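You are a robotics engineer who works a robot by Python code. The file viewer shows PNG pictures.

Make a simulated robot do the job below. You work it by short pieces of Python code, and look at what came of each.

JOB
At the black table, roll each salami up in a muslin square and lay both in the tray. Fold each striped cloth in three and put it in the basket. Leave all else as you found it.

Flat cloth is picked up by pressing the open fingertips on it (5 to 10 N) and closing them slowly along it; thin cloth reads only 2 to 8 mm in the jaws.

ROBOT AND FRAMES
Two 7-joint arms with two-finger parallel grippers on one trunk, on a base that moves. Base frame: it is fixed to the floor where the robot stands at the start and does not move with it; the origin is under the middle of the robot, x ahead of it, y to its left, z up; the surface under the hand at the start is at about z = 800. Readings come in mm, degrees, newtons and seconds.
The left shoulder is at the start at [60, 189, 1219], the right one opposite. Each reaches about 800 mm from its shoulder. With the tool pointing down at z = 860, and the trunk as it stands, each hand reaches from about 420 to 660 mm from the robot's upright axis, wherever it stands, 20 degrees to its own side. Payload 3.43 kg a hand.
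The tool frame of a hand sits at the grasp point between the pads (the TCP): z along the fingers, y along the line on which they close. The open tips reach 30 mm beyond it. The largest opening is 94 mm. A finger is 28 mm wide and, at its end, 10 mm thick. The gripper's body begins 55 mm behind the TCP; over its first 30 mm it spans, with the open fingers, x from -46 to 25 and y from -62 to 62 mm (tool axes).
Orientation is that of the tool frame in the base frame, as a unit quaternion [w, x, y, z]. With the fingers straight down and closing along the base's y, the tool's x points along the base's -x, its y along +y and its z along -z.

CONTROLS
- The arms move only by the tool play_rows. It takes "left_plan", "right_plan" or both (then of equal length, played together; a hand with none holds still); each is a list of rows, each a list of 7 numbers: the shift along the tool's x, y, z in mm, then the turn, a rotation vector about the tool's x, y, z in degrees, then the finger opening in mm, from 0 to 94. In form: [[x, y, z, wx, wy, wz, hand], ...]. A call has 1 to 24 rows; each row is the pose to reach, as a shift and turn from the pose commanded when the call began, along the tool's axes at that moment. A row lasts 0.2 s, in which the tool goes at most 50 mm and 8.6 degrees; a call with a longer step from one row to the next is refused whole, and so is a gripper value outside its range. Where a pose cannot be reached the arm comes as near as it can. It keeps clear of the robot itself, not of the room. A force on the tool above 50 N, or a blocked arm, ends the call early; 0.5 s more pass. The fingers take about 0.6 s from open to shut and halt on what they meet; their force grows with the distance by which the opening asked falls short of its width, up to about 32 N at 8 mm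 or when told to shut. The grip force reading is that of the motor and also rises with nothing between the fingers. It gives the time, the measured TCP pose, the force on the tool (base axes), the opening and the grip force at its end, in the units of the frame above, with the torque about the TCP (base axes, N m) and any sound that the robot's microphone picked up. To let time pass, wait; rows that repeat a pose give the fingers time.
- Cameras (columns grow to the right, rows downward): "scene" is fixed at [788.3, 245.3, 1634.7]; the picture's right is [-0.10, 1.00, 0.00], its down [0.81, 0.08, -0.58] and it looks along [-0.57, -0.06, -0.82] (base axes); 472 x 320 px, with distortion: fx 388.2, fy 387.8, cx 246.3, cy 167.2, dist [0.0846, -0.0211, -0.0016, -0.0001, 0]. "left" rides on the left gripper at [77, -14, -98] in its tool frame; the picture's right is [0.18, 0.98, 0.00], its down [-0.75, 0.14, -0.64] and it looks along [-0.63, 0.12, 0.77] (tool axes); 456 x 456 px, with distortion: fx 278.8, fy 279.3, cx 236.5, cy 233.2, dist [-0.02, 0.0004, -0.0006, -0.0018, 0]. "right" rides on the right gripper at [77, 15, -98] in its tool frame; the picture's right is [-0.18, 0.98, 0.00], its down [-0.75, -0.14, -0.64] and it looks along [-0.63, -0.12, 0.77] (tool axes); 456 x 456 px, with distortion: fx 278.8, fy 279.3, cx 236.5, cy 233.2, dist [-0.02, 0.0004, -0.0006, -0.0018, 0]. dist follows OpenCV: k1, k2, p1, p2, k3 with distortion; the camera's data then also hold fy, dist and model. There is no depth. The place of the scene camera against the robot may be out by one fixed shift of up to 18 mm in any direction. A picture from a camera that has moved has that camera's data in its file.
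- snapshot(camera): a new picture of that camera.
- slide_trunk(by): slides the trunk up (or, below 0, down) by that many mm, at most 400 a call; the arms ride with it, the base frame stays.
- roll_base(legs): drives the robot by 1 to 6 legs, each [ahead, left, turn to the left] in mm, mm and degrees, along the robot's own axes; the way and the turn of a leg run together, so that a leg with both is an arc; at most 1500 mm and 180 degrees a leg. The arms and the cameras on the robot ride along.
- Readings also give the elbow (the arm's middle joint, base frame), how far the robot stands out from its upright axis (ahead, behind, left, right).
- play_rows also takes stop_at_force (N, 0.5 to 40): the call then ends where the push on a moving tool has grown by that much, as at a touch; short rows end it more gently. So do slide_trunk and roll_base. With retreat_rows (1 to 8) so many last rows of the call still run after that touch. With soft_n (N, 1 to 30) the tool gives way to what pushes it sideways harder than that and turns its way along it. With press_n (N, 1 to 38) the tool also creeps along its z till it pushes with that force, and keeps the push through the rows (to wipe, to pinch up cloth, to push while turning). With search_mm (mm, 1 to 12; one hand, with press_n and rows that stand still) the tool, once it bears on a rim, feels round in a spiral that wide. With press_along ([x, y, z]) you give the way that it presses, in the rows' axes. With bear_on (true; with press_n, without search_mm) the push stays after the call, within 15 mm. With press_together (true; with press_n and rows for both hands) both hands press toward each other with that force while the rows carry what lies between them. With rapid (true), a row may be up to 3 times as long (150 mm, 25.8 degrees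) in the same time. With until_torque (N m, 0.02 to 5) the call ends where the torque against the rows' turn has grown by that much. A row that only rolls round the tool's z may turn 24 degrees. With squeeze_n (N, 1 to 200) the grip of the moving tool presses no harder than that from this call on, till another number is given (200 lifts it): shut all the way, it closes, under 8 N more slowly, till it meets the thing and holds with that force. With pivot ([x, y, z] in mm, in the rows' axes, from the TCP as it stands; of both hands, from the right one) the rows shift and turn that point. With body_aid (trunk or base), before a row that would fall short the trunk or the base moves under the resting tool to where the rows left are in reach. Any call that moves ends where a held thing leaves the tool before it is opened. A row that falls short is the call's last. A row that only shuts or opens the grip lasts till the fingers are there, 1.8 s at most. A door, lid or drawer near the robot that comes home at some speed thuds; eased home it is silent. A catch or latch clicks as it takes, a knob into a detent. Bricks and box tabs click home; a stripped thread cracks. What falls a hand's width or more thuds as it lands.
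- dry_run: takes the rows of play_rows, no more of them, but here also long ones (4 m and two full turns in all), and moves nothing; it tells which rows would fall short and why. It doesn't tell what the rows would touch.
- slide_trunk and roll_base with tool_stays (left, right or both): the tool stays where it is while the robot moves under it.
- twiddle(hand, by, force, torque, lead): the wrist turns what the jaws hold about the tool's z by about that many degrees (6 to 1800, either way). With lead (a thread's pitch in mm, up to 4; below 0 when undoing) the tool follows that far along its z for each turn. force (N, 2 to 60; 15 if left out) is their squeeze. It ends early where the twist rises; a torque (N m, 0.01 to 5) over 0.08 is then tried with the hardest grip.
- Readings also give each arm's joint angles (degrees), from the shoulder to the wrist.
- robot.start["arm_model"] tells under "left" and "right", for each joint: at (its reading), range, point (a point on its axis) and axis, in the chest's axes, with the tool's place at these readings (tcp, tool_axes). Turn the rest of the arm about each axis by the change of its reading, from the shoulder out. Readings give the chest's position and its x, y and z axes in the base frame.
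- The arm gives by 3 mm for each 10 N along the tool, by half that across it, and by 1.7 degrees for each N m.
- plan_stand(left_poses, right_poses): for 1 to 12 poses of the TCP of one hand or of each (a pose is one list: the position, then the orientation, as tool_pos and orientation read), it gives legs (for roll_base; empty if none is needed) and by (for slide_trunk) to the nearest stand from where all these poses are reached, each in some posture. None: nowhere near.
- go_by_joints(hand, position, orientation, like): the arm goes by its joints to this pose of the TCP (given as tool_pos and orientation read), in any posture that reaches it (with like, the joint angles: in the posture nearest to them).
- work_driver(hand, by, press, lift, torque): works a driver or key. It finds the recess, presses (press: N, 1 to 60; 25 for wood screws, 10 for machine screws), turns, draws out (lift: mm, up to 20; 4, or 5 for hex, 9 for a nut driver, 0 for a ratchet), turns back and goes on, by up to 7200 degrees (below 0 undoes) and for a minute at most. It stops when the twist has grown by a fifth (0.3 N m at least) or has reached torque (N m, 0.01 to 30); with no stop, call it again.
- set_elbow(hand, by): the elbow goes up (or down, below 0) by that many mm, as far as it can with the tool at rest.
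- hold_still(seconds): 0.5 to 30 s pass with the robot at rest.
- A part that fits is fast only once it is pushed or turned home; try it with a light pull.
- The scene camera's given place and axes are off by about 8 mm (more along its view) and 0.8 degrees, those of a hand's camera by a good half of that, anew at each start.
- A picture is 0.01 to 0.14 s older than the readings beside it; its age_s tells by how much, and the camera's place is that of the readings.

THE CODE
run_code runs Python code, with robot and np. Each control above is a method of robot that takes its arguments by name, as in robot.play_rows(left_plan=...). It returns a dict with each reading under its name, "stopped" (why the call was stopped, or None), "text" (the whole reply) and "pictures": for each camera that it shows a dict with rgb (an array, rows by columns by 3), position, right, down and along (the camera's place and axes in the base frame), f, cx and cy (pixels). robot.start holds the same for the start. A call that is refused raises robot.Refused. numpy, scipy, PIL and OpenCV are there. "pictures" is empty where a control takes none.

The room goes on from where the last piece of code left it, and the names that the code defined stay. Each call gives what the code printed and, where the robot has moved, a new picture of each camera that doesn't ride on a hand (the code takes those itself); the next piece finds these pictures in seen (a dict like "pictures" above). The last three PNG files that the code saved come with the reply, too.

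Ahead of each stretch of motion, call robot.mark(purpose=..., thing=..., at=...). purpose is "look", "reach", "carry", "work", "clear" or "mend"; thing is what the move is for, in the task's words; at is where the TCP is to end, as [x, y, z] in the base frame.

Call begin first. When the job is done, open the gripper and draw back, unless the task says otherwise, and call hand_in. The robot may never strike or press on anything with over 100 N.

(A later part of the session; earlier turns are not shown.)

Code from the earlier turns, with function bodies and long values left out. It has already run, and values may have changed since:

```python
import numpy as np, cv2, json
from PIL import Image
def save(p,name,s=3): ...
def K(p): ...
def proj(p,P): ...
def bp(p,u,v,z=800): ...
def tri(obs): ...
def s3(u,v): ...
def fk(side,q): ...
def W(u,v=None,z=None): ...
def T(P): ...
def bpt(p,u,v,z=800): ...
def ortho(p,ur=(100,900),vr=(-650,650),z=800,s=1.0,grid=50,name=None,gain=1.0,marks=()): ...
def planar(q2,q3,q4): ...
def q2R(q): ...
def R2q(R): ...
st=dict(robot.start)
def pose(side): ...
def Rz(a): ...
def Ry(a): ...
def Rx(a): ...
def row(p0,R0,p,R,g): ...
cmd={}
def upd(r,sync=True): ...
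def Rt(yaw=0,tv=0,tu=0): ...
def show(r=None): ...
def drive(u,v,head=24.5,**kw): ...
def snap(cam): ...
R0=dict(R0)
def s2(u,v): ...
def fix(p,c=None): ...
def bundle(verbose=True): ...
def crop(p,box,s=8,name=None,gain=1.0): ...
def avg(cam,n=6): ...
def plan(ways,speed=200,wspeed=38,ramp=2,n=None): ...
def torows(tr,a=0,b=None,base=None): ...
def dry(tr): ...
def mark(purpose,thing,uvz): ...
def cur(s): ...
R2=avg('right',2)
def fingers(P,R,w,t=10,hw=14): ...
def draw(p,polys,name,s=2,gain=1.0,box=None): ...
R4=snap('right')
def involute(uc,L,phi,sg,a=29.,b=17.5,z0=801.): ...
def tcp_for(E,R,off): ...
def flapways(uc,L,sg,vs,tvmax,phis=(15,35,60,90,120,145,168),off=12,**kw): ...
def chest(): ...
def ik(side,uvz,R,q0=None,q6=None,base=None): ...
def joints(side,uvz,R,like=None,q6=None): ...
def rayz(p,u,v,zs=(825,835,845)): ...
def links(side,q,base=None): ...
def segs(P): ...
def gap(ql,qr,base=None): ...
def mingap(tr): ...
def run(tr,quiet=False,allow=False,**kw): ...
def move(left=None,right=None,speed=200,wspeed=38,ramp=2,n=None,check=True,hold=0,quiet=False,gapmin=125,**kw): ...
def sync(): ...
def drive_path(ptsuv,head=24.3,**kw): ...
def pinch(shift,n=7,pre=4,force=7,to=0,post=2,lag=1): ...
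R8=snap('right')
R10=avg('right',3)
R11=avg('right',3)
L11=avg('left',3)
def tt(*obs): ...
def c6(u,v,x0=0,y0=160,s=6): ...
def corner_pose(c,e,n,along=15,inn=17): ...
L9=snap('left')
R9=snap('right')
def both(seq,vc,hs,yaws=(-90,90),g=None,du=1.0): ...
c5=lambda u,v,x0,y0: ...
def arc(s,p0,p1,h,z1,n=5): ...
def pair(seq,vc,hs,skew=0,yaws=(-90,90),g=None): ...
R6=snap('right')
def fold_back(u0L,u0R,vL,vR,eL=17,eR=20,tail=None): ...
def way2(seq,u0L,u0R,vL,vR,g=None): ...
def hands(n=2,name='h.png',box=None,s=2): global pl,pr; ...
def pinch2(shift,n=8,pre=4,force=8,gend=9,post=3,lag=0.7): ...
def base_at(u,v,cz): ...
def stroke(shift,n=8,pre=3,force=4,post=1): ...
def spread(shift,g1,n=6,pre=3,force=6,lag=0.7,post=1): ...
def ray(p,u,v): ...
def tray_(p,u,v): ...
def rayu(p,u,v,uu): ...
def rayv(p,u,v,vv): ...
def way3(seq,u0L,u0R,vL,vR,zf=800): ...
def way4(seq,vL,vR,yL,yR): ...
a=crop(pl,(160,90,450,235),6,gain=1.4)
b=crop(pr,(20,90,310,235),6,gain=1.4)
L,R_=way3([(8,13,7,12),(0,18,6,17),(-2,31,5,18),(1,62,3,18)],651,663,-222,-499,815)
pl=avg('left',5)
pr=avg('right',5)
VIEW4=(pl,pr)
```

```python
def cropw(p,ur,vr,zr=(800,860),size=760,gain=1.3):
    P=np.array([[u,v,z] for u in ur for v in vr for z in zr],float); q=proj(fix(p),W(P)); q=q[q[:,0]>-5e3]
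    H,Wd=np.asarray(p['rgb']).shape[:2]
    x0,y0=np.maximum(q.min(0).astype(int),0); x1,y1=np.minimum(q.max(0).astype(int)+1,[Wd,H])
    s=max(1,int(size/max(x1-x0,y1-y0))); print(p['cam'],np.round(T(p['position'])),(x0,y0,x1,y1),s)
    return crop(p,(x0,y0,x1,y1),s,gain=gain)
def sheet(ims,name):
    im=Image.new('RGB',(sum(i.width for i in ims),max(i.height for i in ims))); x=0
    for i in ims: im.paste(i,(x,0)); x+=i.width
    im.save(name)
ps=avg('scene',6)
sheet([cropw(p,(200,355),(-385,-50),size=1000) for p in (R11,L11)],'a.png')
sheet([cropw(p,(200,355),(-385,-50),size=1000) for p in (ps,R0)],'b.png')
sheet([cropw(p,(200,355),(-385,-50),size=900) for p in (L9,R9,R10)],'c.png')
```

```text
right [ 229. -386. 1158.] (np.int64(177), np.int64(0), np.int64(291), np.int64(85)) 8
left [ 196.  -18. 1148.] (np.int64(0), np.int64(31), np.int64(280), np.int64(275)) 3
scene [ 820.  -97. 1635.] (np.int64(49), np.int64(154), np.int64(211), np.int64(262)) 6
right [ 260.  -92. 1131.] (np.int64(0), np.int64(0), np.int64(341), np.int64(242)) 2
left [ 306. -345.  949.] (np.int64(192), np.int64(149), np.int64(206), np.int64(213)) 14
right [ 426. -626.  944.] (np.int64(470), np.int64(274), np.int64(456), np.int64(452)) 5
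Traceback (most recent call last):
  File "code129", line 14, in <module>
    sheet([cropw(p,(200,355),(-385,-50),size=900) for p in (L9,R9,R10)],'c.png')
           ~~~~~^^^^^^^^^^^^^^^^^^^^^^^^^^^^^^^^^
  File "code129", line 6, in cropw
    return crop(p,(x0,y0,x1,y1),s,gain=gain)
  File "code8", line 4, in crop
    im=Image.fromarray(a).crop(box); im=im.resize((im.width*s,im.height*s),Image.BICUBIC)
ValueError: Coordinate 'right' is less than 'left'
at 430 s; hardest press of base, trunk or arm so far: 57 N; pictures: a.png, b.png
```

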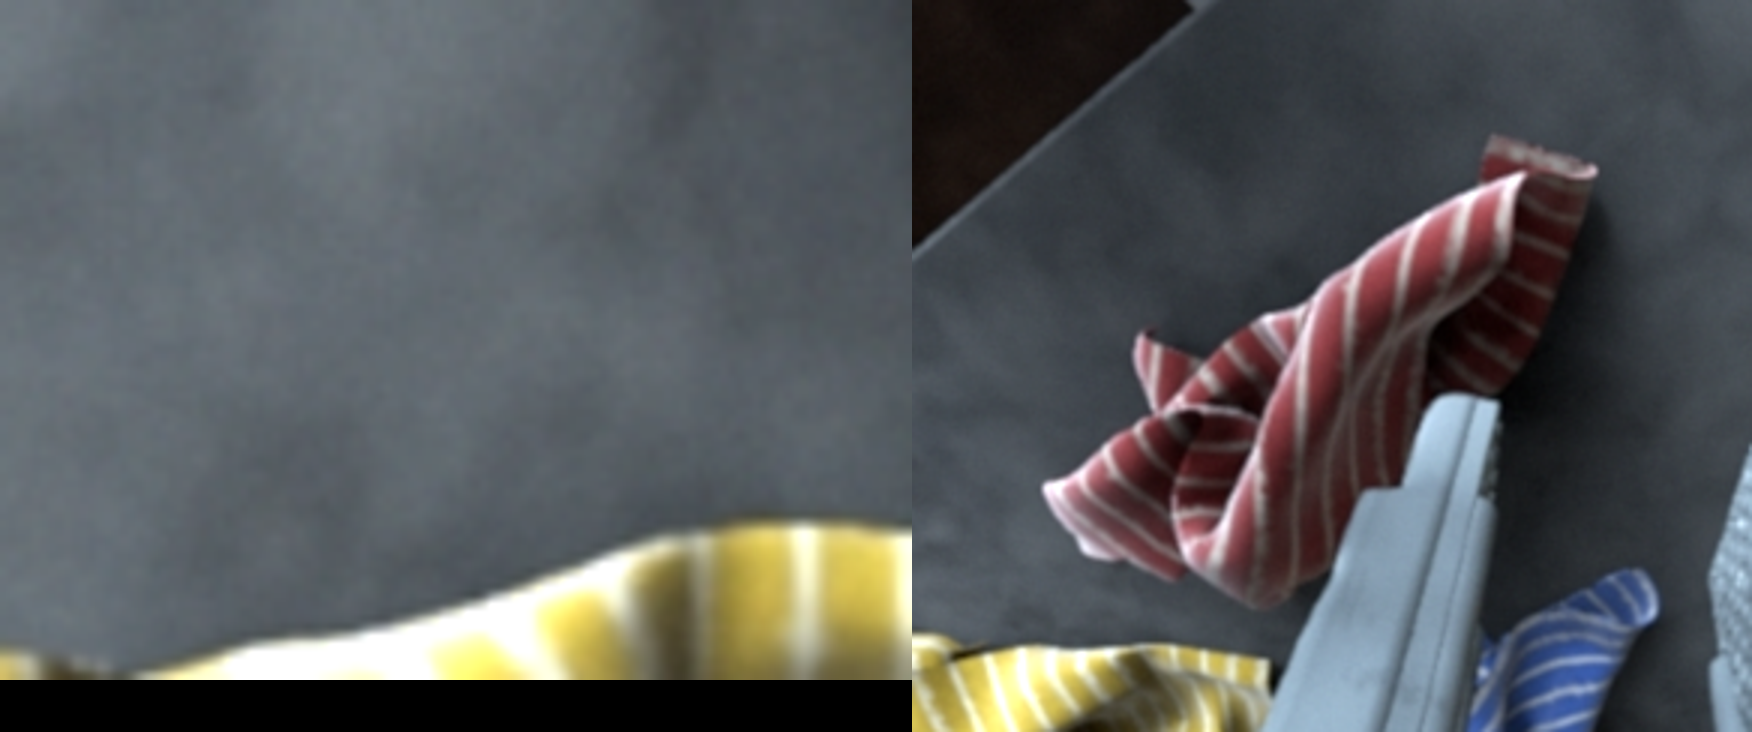

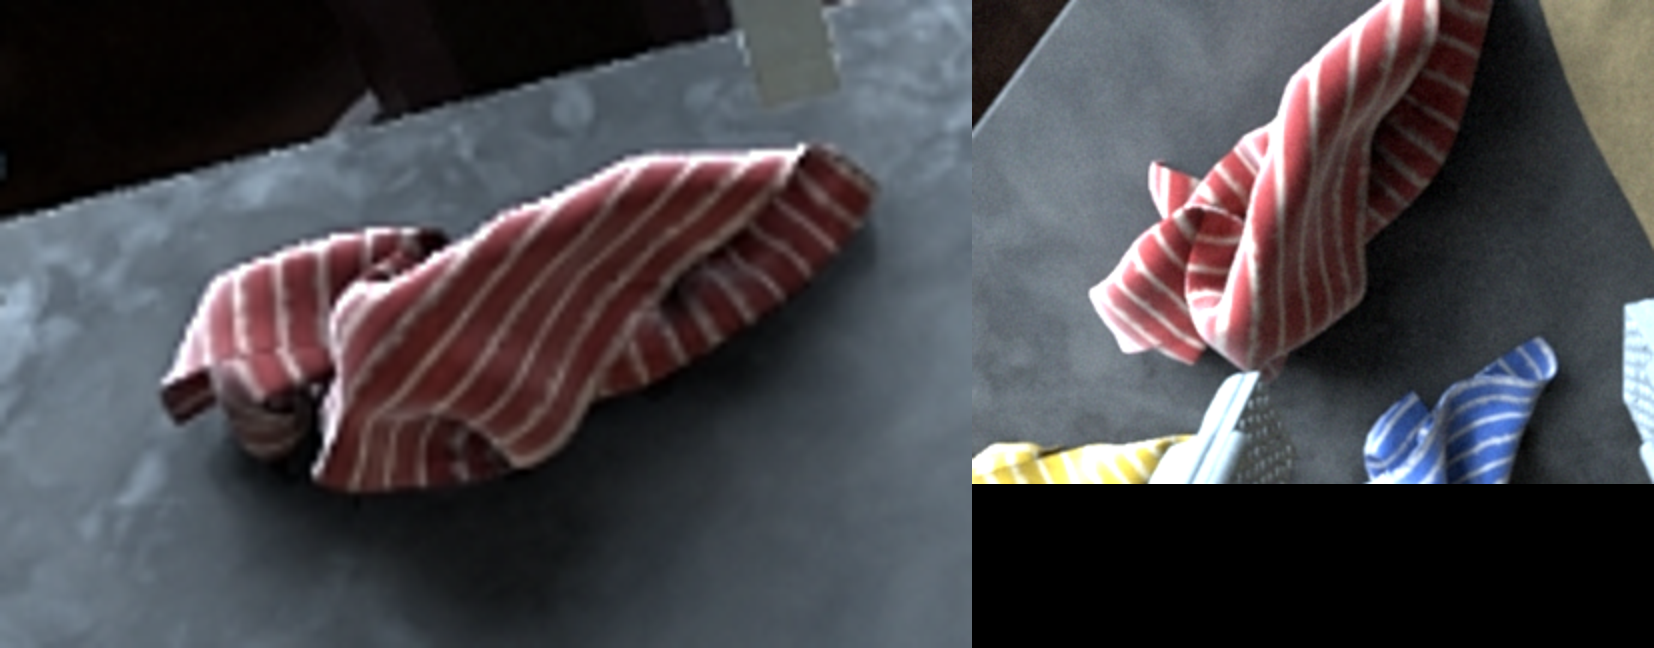

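```python
sheet([crop(L11,(35,65,240,240),6,gain=1.3),crop(VIEW4[0],(165,60,270,300),5,gain=1.5)],'a.png')
sheet([crop(R0,(50,0,270,195),5,gain=1.2),crop(VIEW4[1],(190,115,300,290),6,gain=1.3)],'b.png')
ims=[]
for p in (R10,R8,R2,R4,R6,L9):
    q=proj(fix(p),W(np.array([[280,-220,820.]])))[0]; print(p['cam'],np.round(T(p['position'])),q)
    ims.append(crop(p,(0,0,456,456),1))
sheet(ims[:4],'c.png')
```

```text
right [ 364.  -40. 1159.] [ 4.59559336 21.25756625]
right [ 498. -120. 1056.] [-10000. -10000.]
right [ 498.  -22. 1030.] [-10000. -10000.]
right [334.   8. 936.] [-10000. -10000.]
right [270. -28. 990.] [-10000. -10000.]
left [ 306. -345.  949.] [-10000. -10000.]
at 430 s; hardest press of base, trunk or arm so far: 57 N; pictures: a.png, b.png, c.png
```

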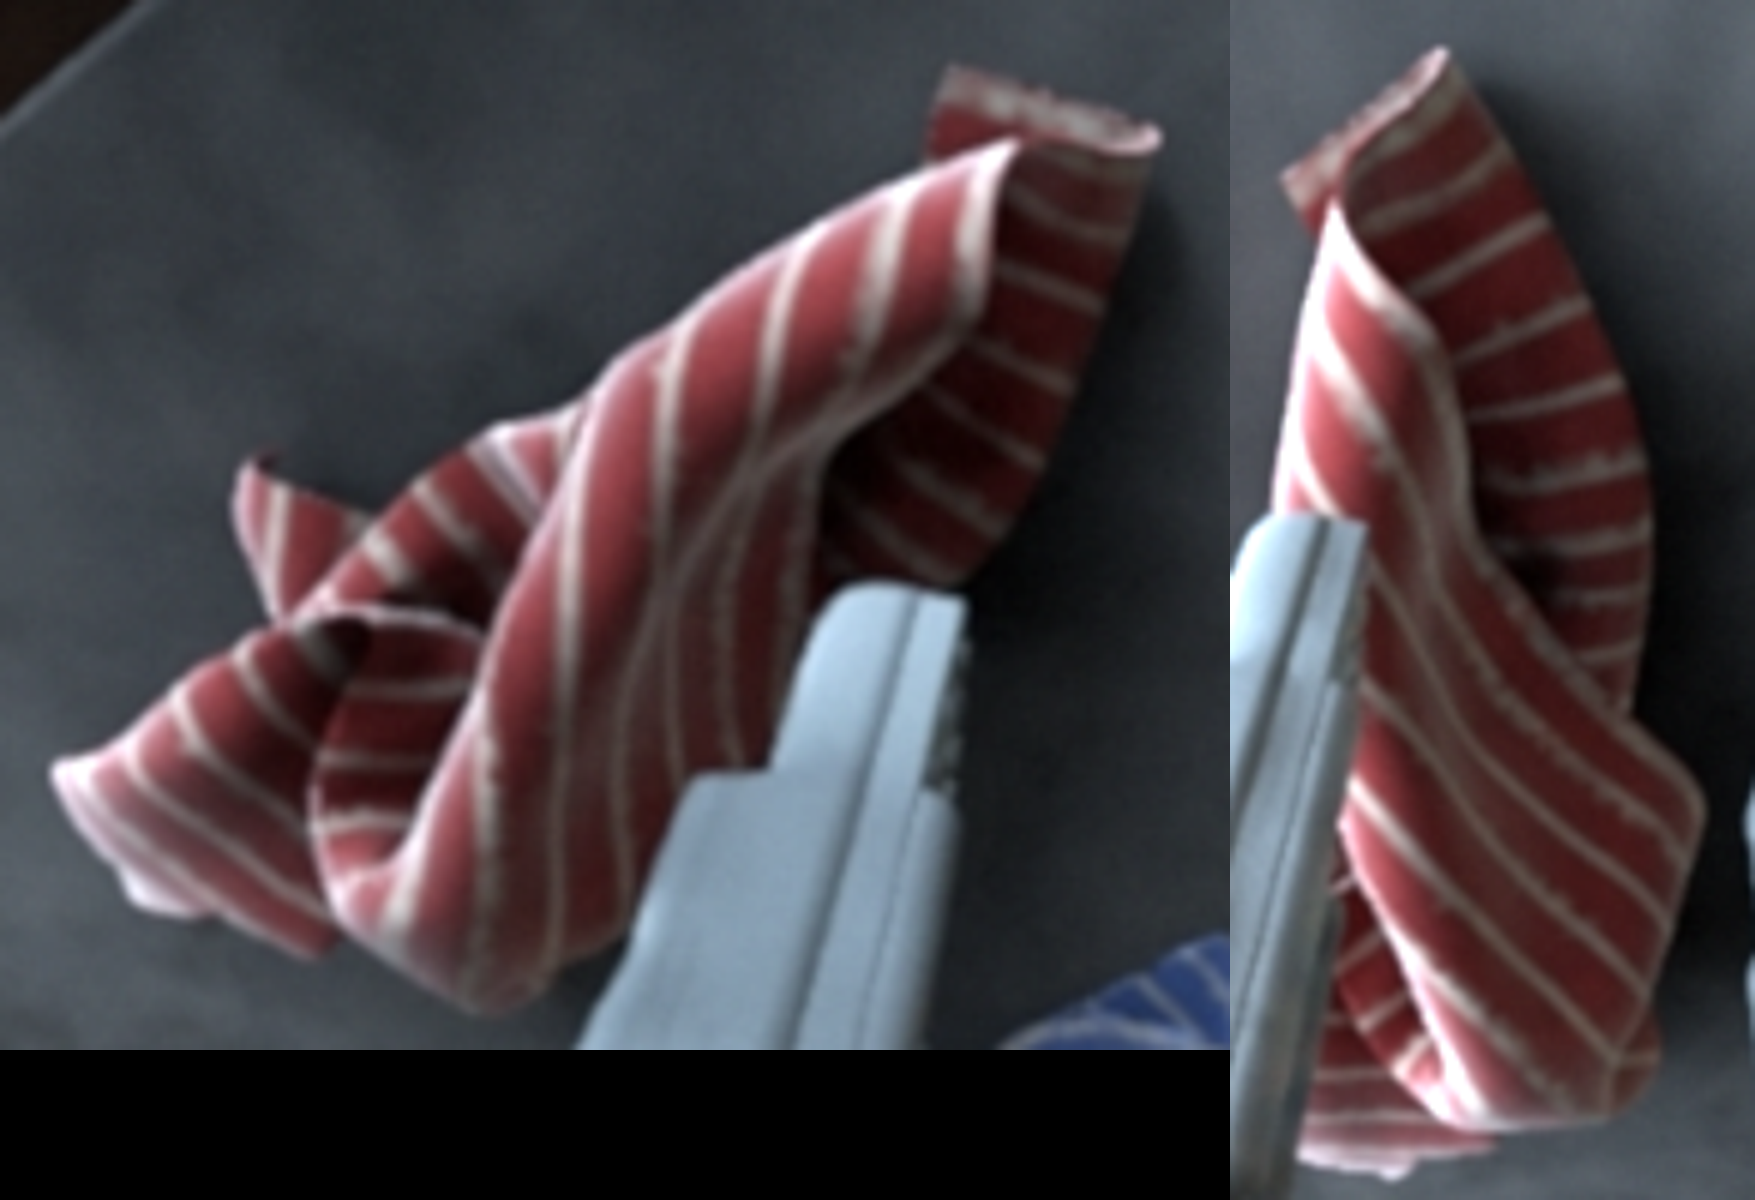

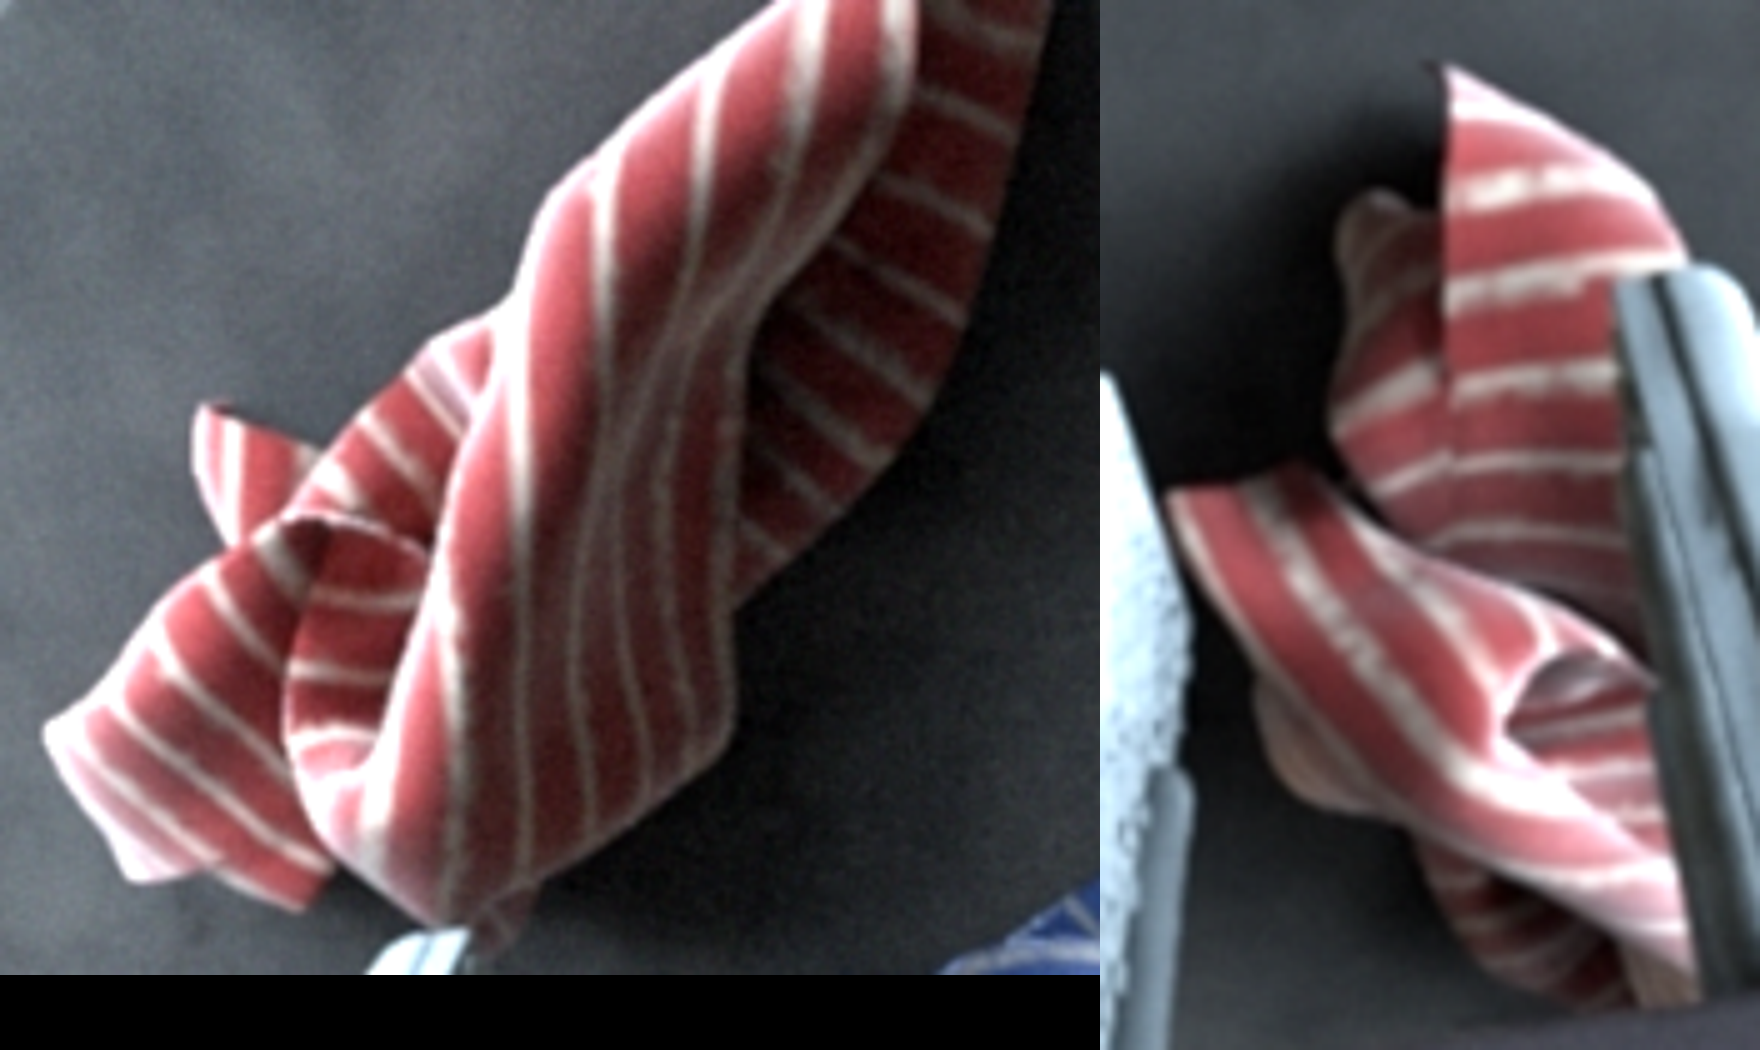

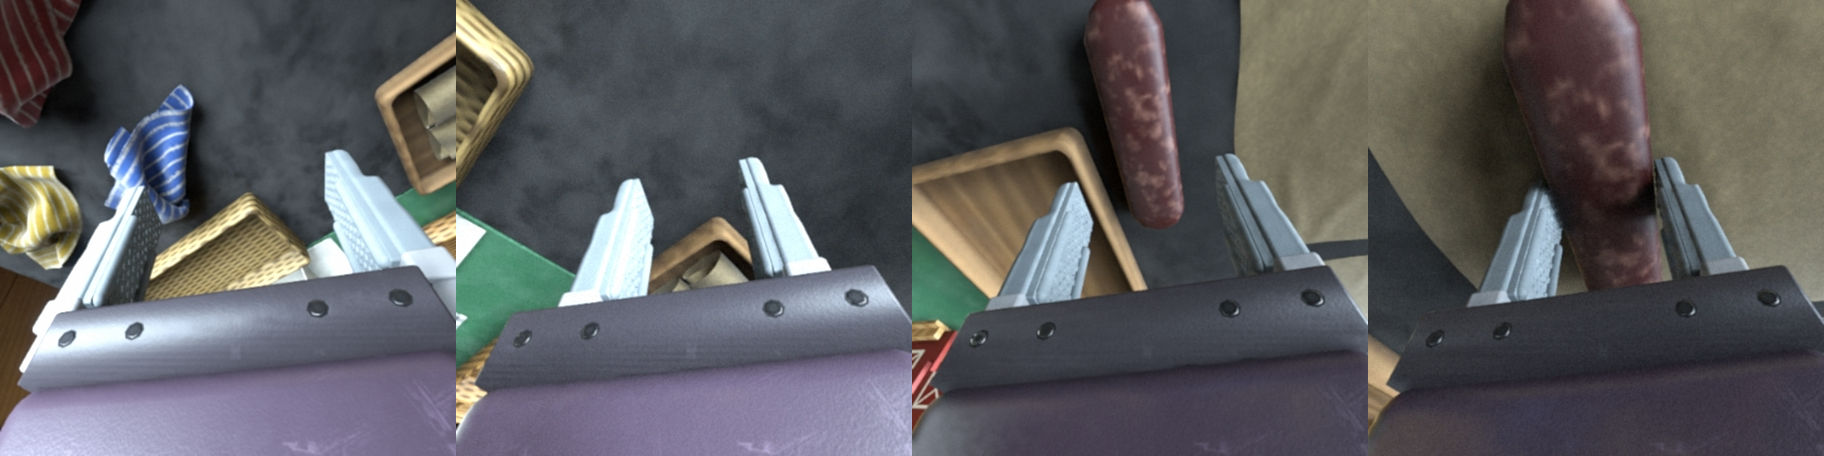

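```python
V4L,V4R=VIEW4
def cl(x,y): return (35+x/6-.42,65+y/6-.42)
def c4(x,y): return (165+(x-1230)/5-.4,60+y/5-.4)
def c0(x,y): return (50+x/5-.4,y/5-.4)
def c4r(x,y): return (190+(x-1100)/6-.42,115+y/6-.42)
def cs(x,y): return (49+x/6-.42,154+y/6-.42)
print('R1',tt((L11,*cl(955,65)),(V4L,*c4(1282,178))),rayz(V4L,*c4(1282,178),(803,)),rayz(L11,*cl(955,65),(803,)))
print('overhang tip',tt((L11,*cl(1020,140)),(V4L,*c4(1338,195)),(ps,*cs(805,146))))
print('far fold',tt((L11,*cl(1162,135)),(V4L,*c4(1445,47)),(ps,*cs(878,185))))
print('R2',tt((L11,*cl(275,455)),(R0,*c0(215,402))),rayz(L11,*cl(275,455),(803,)),rayz(R0,*c0(215,402),(799,)))
print('R3',tt((V4R,*c4r(1425,62)),(ps,*cs(178,422))))
print('pink tip',tt((V4R,*c4r(1447,65)),(ps,*cs(163,388)),(R0,*c0(135,880))))
print('pink near',tt((L11,*cl(52,768)),(R0,*c0(45,735))))
print('mid fold',tt((L11,*cl(300,610)),(R0,*c0(290,518))))
print('R4?',tt((V4R,*c4r(1168,492)),(ps,*cs(313,480))))
a=ortho(fix(L11),(170,360),(-390,-40),803,3,10,gain=1.3); b=ortho(fix(R0),(170,360),(-390,-40),799,3,10,gain=1.2)
Image.fromarray(np.vstack([a,b])).save('o_h.png')
```

```text
R1 (array([225.8, -89.2, 791.2]), [array([ 0.1, -0.2]), array([0. , 0.2])]) [[227.6, -85.8]] [[224.8, -87.0]]
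overhang tip (array([238.7, -82.8, 822.6]), [array([-2.3,  1.7]), array([-2.2,  1.1]), array([1.8, 0.3])])
far fold (array([253.8, -60. , 804.1]), [array([0.1, 0.7]), array([-2. ,  1.6]), array([0.8, 0.2])])
R2 (array([ 218.4, -280.9,  760.6]), [array([1.1, 0.1]), array([-1.4, -0.2])]) [[214.9, -253.1]] [[223.7, -260.5]]
R3 (array([ 281.6, -346.5,  813.9]), [array([2.8, 2.3]), array([-0.9,  1.3])])
pink tip (array([ 278.9, -348. ,  831.2]), [array([2.3, 6. ]), array([-2. ,  2.6]), array([-2.4, -2.1])])
pink near (array([ 244.5, -363.3,  797.1]), [array([ 2.5, -0. ]), array([-2.8,  0. ])])
mid fold (array([ 244.8, -261.6,  816.1]), [array([5.1, 0.9]), array([-6. , -1.2])])
R4? (array([ 338.4, -293.4,  840.4]), [array([1.6, 1.1]), array([-0.5,  0.8])])
at 430 s; hardest press of base, trunk or arm so far: 57 N; pictures: o_h.png
```

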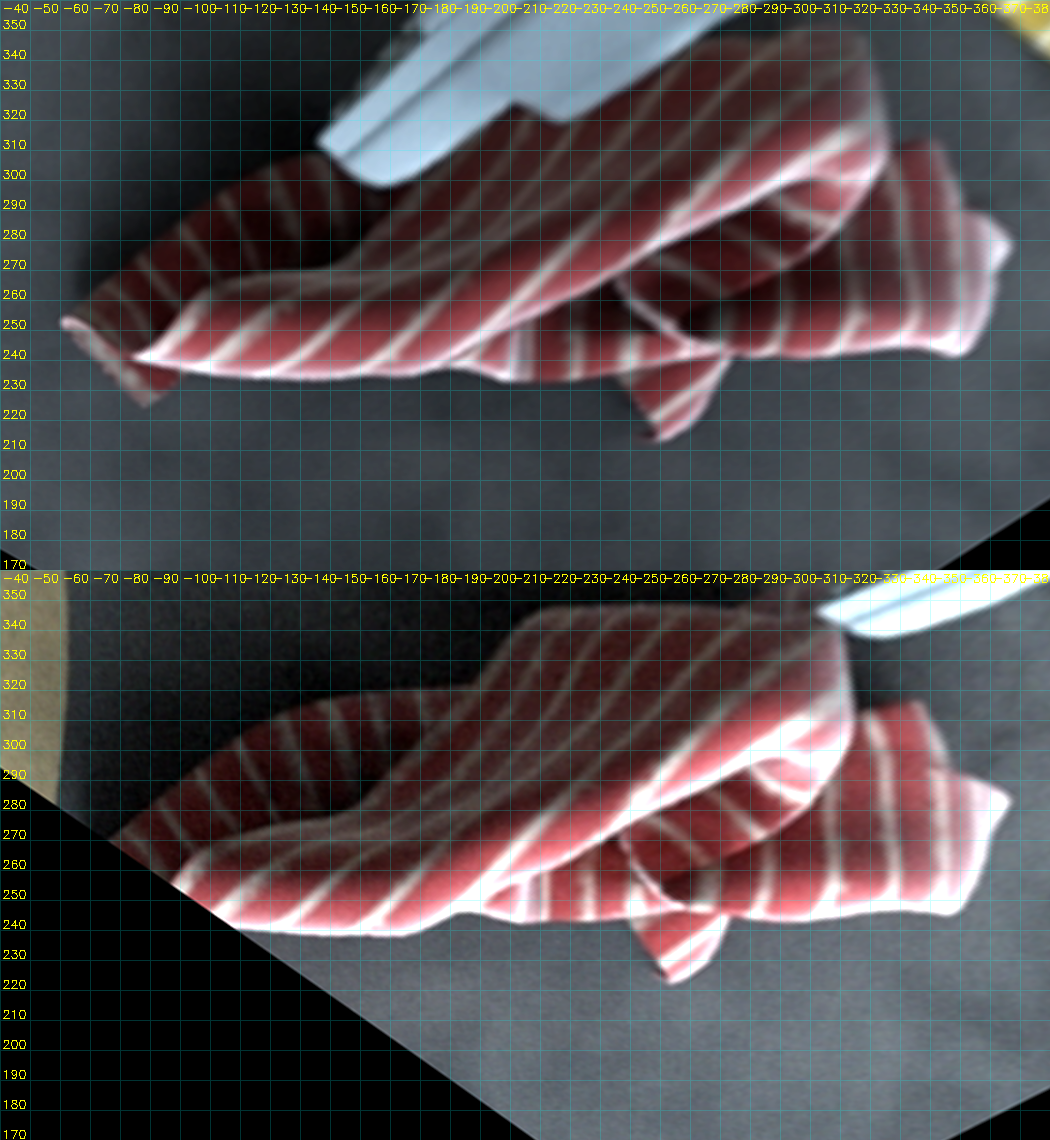

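```python
mark('reach','red striped cloth',(275,-352,905))
r=move(right=[((276,-354,905),Rt(168),36)],speed=120)
pr=avg('right',5); V5=pr
save(pr,'r.png',3); ortho(fix(pr),(220,360),(-400,-260),800,6,10,'o_h.png',gain=1.4); print(T(pr['position']))
```

```text
left uvz [288.  -87.6 990.2] z-axis [ 0. -0. -1.] F [-0.1  0.  -0.2] w 42.2 gf 0.0 q [-10  33  40  96   0  11 -80]
right uvz [ 277.3 -355.6  903.9] z-axis [-0.01 -0.   -1.  ] F [-0.3  0.7 -0.1] w 36.3 gf 0.0 q [  -9   55   30   95   -9    0 -150]
base [-102. -218.] 23.8 chest z 1307.0 t 433.1
   right joints allow a turn about the tool's z of : [360.0, -170.0]
   hardest press of base, trunk or arm so far : 57 N
   stops so far : 2
[ 349.75768731 -385.70523741 1001.        ]
at 433 s; hardest press of base, trunk or arm so far: 57 N; pictures: scene, r.png, o_h.png
```

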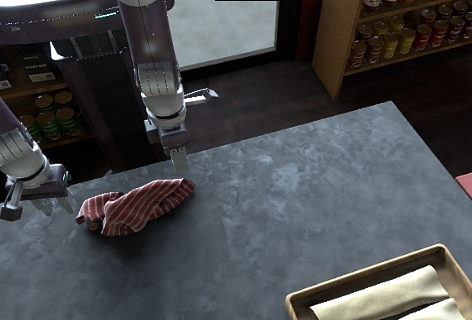

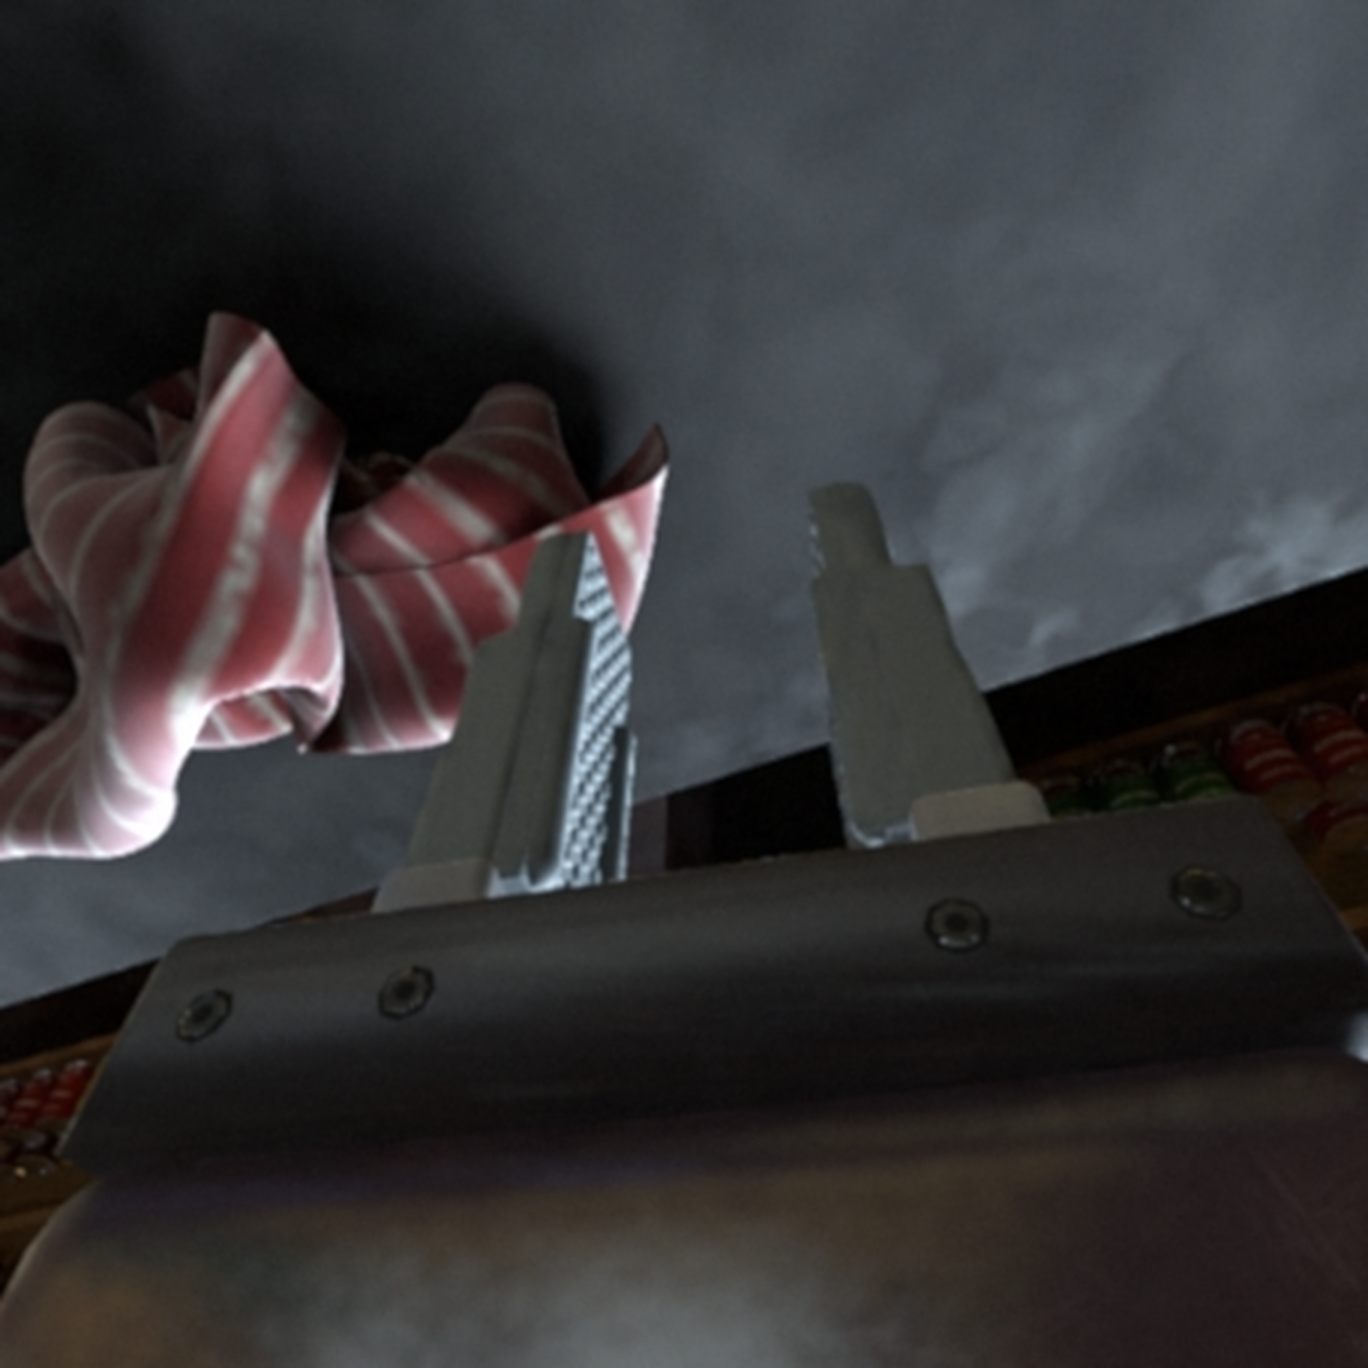

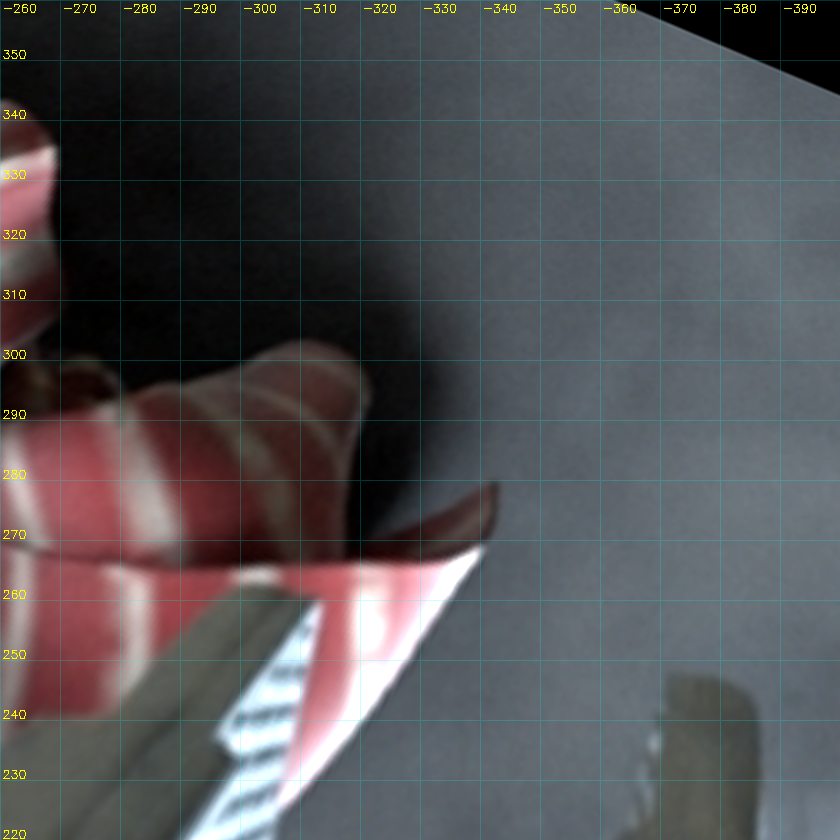

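```python
print('corner',tt((V4R,*c4r(1422,60)),(V5,*s3(658,422)),(ps,*cs(178,422))),tt((V4R,*c4r(1422,60)),(V5,*s3(658,422))))
print('top tip',tt((V4R,*c4r(1447,65)),(V5,*s3(669,466)),(ps,*cs(163,388))),tt((V4R,*c4r(1447,65)),(V5,*s3(669,466))))
print('stripe2 on edge',tt((V4R,*c4r(1450,195)),(V5,*s3(608,508))))
print('stripe3',tt((V4R,*c4r(1448,295)),(V5,*s3(548,533))))
print('stripe4',tt((V4R,*c4r(1450,388)),(V5,*s3(482,558))))
print('lobe tip',tt((V4R,*c4r(1380,190)),(V5,*s3(535,388))))
print('far tip',tt((V4R,*c4r(1168,492)),(V5,*s3(265,338))), rayz(V5,*s3(215,315),(800,815,830)))
crop(V5,(140,115,240,230),9,'c.png',gain=1.6)
```

```text
corner (array([ 282.8, -346.3,  813.6]), [array([2.1, 2.9]), array([1.6, 2.1]), array([-0.8,  1.7])]) (array([ 284. , -346.8,  810.2]), [array([0.8, 1.5]), array([ 1.6, -1.6])])
top tip (array([ 277.3, -347.6,  827.9]), [array([4. , 4.9]), array([2.3, 2.4]), array([-1.3,  2.6])]) (array([ 279.5, -349.1,  825.5]), [array([1.3, 2.8]), array([ 3. , -2.8])])
stripe2 on edge (array([ 282.4, -336.2,  842.2]), [array([0.8, 2. ]), array([ 2.3, -2. ])])
stripe3 (array([ 285.3, -324.4,  850. ]), [array([0.5, 1.5]), array([ 1.8, -1.5])])
stripe4 (array([ 287.6, -311.3,  854.8]), [array([0.4, 1.5]), array([ 1.9, -1.4])])
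lobe tip (array([ 296.8, -317.6,  788.3]), [array([0.7, 1.6]), array([ 1.8, -1.7])])
far tip (array([ 337.8, -297.3,  847.8]), [array([0.4, 1.7]), array([ 2.9, -1.7])]) [[342.8, -260.6], [343.2, -269.8], [343.7, -279.0]]
at 433 s; hardest press of base, trunk or arm so far: 57 N; pictures: c.png
```

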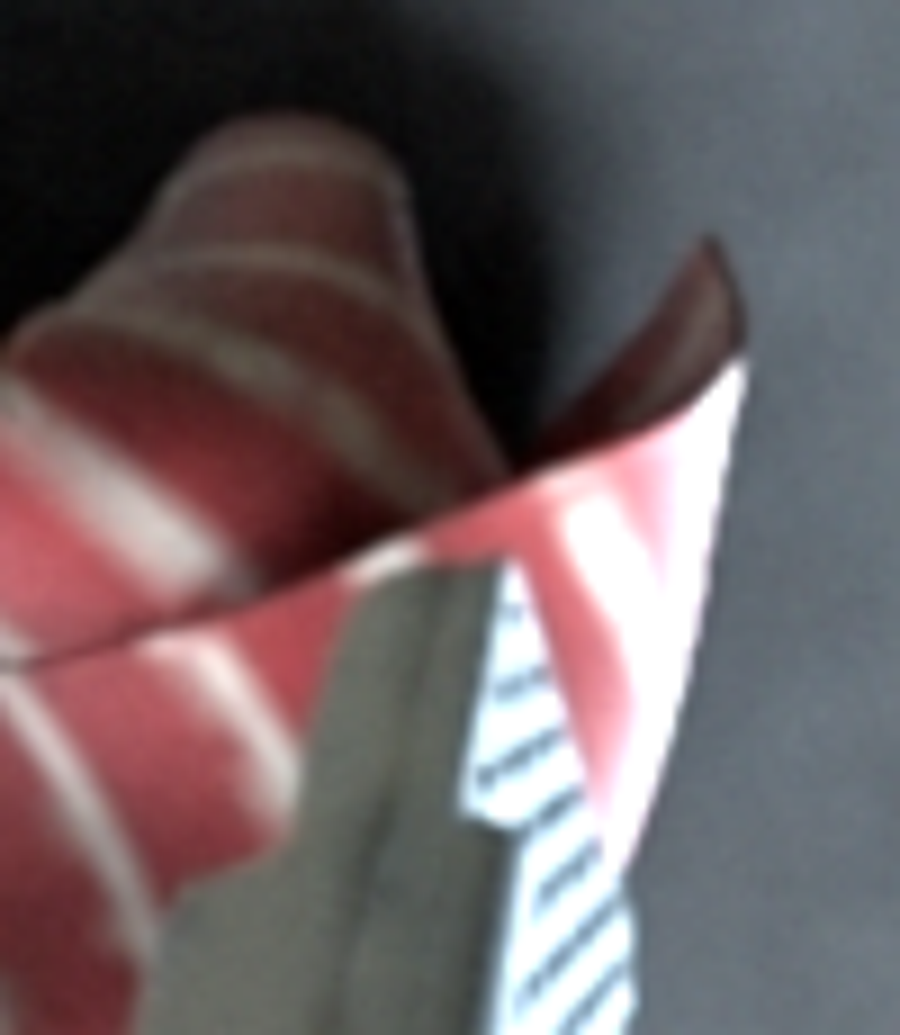

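```python
mark('reach','red striped cloth',(281,-343,833))
r=move(right=[((281,-346,880),Rt(128),34),((281,-343.5,832),Rt(125),34)],speed=90)
pr=avg('right',3); crop(pr,(100,80,360,280),5,'c.png',gain=1.4)
ps=avg('scene',3); crop(ps,(40,160,180,260),8,'c2.png',gain=1.3)
```

```text
left uvz [287.9 -87.6 990.4] z-axis [ 0. -0. -1.] F [-0.2 -0.1 -0.2] w 42.2 gf 0.0 q [-10  32  40  96   0  12 -80]
right uvz [ 281.6 -345.2  831.7] z-axis [ 0.  0. -1.] F [-0.7  0.5  0.1] w 33.2 gf 0.0 q [ -11   73   20   90   -1   -3 -114]
base [-102. -218.] 23.8 chest z 1303.4 t 435.5
   right joints allow a turn about the tool's z of : [360.0, -220.0]
   hardest press of base, trunk or arm so far : 57 N
   stops so far : 2
at 436 s; hardest press of base, trunk or arm so far: 57 N; pictures: scene, c.png, c2.png
```

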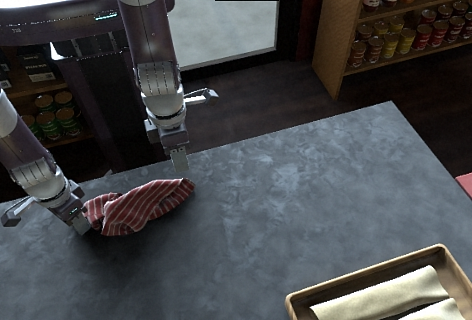

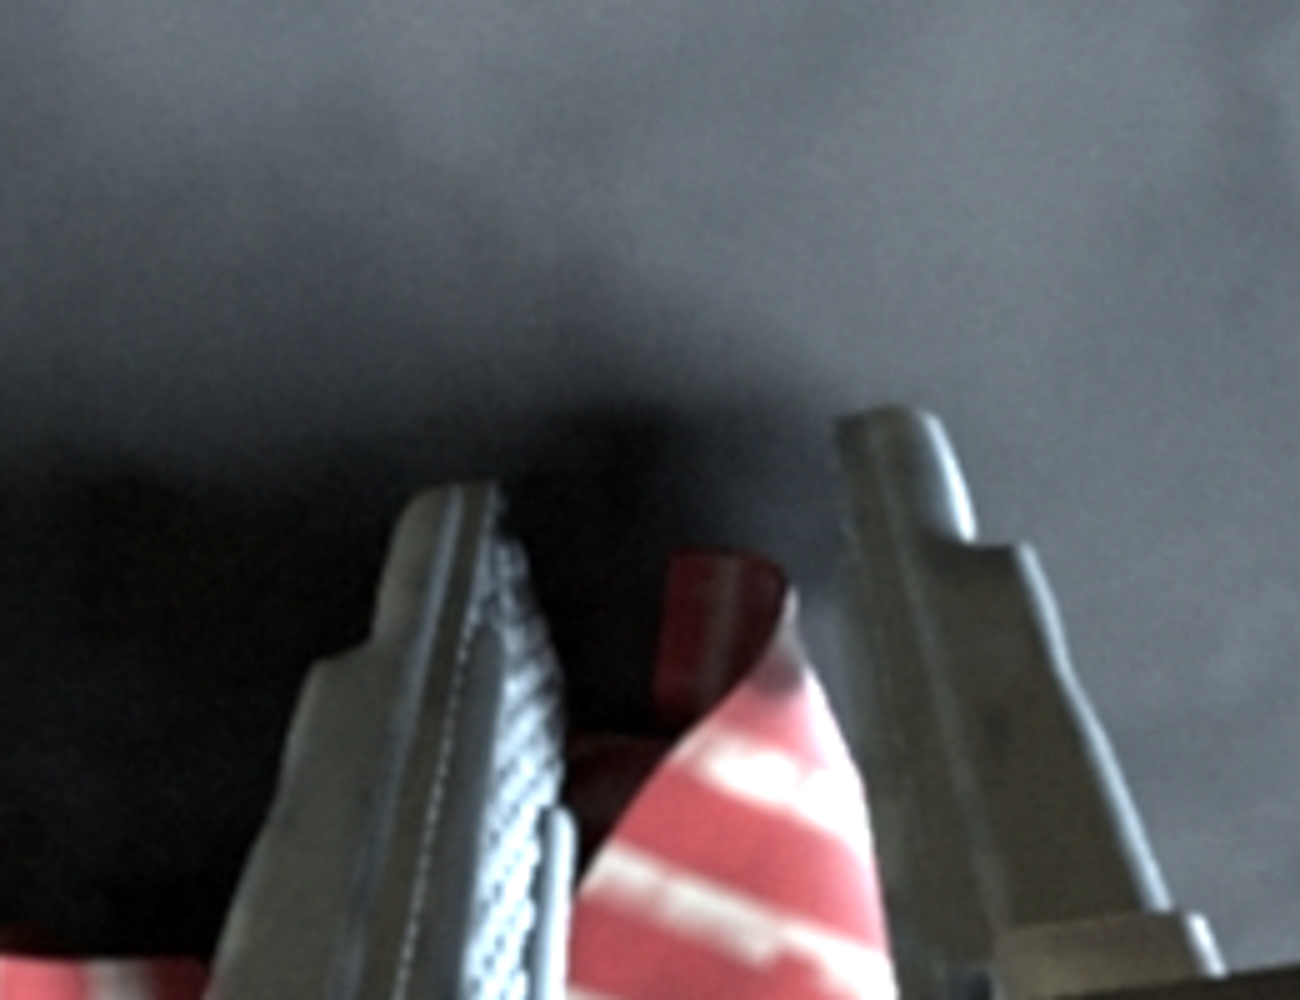

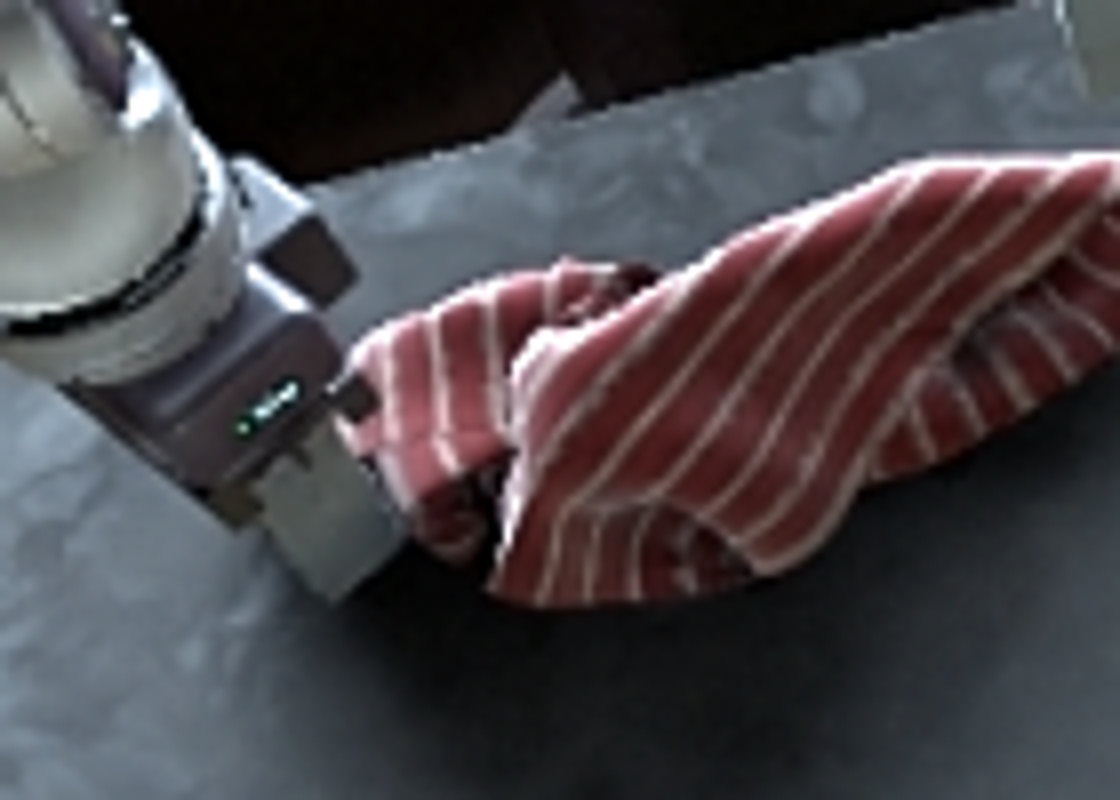

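```python
mark('reach','red striped cloth',(281,-344,832))
r=move(right=[(None,None,12)],n=3,ramp=0,check=False,quiet=True)
p,R=cmd['right']; r=run({'right':[(p,R,0.)]},squeeze_n=200)
print(st['right_grip_width'])
pr=snap('right'); crop(pr,(100,80,360,280),4,'c.png',gain=1.4)
if st['right_grip_width']<0.5: raise RuntimeError('missed')
mark('work','red striped cloth',(400,-425,950))
r=move(right=[((300,-358,880),None,None),((400,-425,950),Rt(118),None)],speed=120,hold=1)
ps=avg('scene',3); crop(ps,(10,150,220,300),7,'c2.png',gain=1.3)
hands(3)
```

```text
left uvz [287.8 -87.4 990.3] z-axis [ 0. -0. -1.] F [-0.2  0.1  0.2] w 42.2 gf 0.1 q [-10  32  40  96   0  12 -80]
right uvz [ 281.6 -345.   832.2] z-axis [-0. -0. -1.] F [-0.3  1.   2. ] w 6.2 gf 15.3 q [ -11   73   20   90   -2   -2 -113]
base [-102. -218.] 23.8 chest z 1303.4 t 442.3
   left_mean force : [-0.32, -0.2, -0.02]
   right_mean force : [-0.95, 0.67, 2.17]
   right joints allow a turn about the tool's z of : [360.0, -220.0]
   hardest press of base, trunk or arm so far : 57 N
   stops so far : 2
6.2
left uvz [287.8 -87.7 990.4] z-axis [ 0. -0. -1.] F [-0.3  0.1  0. ] w 42.2 gf 0.1 q [-10  32  40  96   0  12 -80]
right uvz [ 400.5 -426.6  949.4] z-axis [-0. -0. -1.] F [-0.2  0.8 -0.5] w 5.3 gf 31.8 q [   2   64    9   83    0   24 -120]
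base [-102. -218.] 23.8 chest z 1303.4 t 445.7
   right joints allow a turn about the tool's z of : [290.0, -50.0]
   hardest press of base, trunk or arm so far : 57 N
   stops so far : 2
at 448 s; hardest press of base, trunk or arm so far: 57 N; pictures: scene, c.png, c2.png, h.png
```

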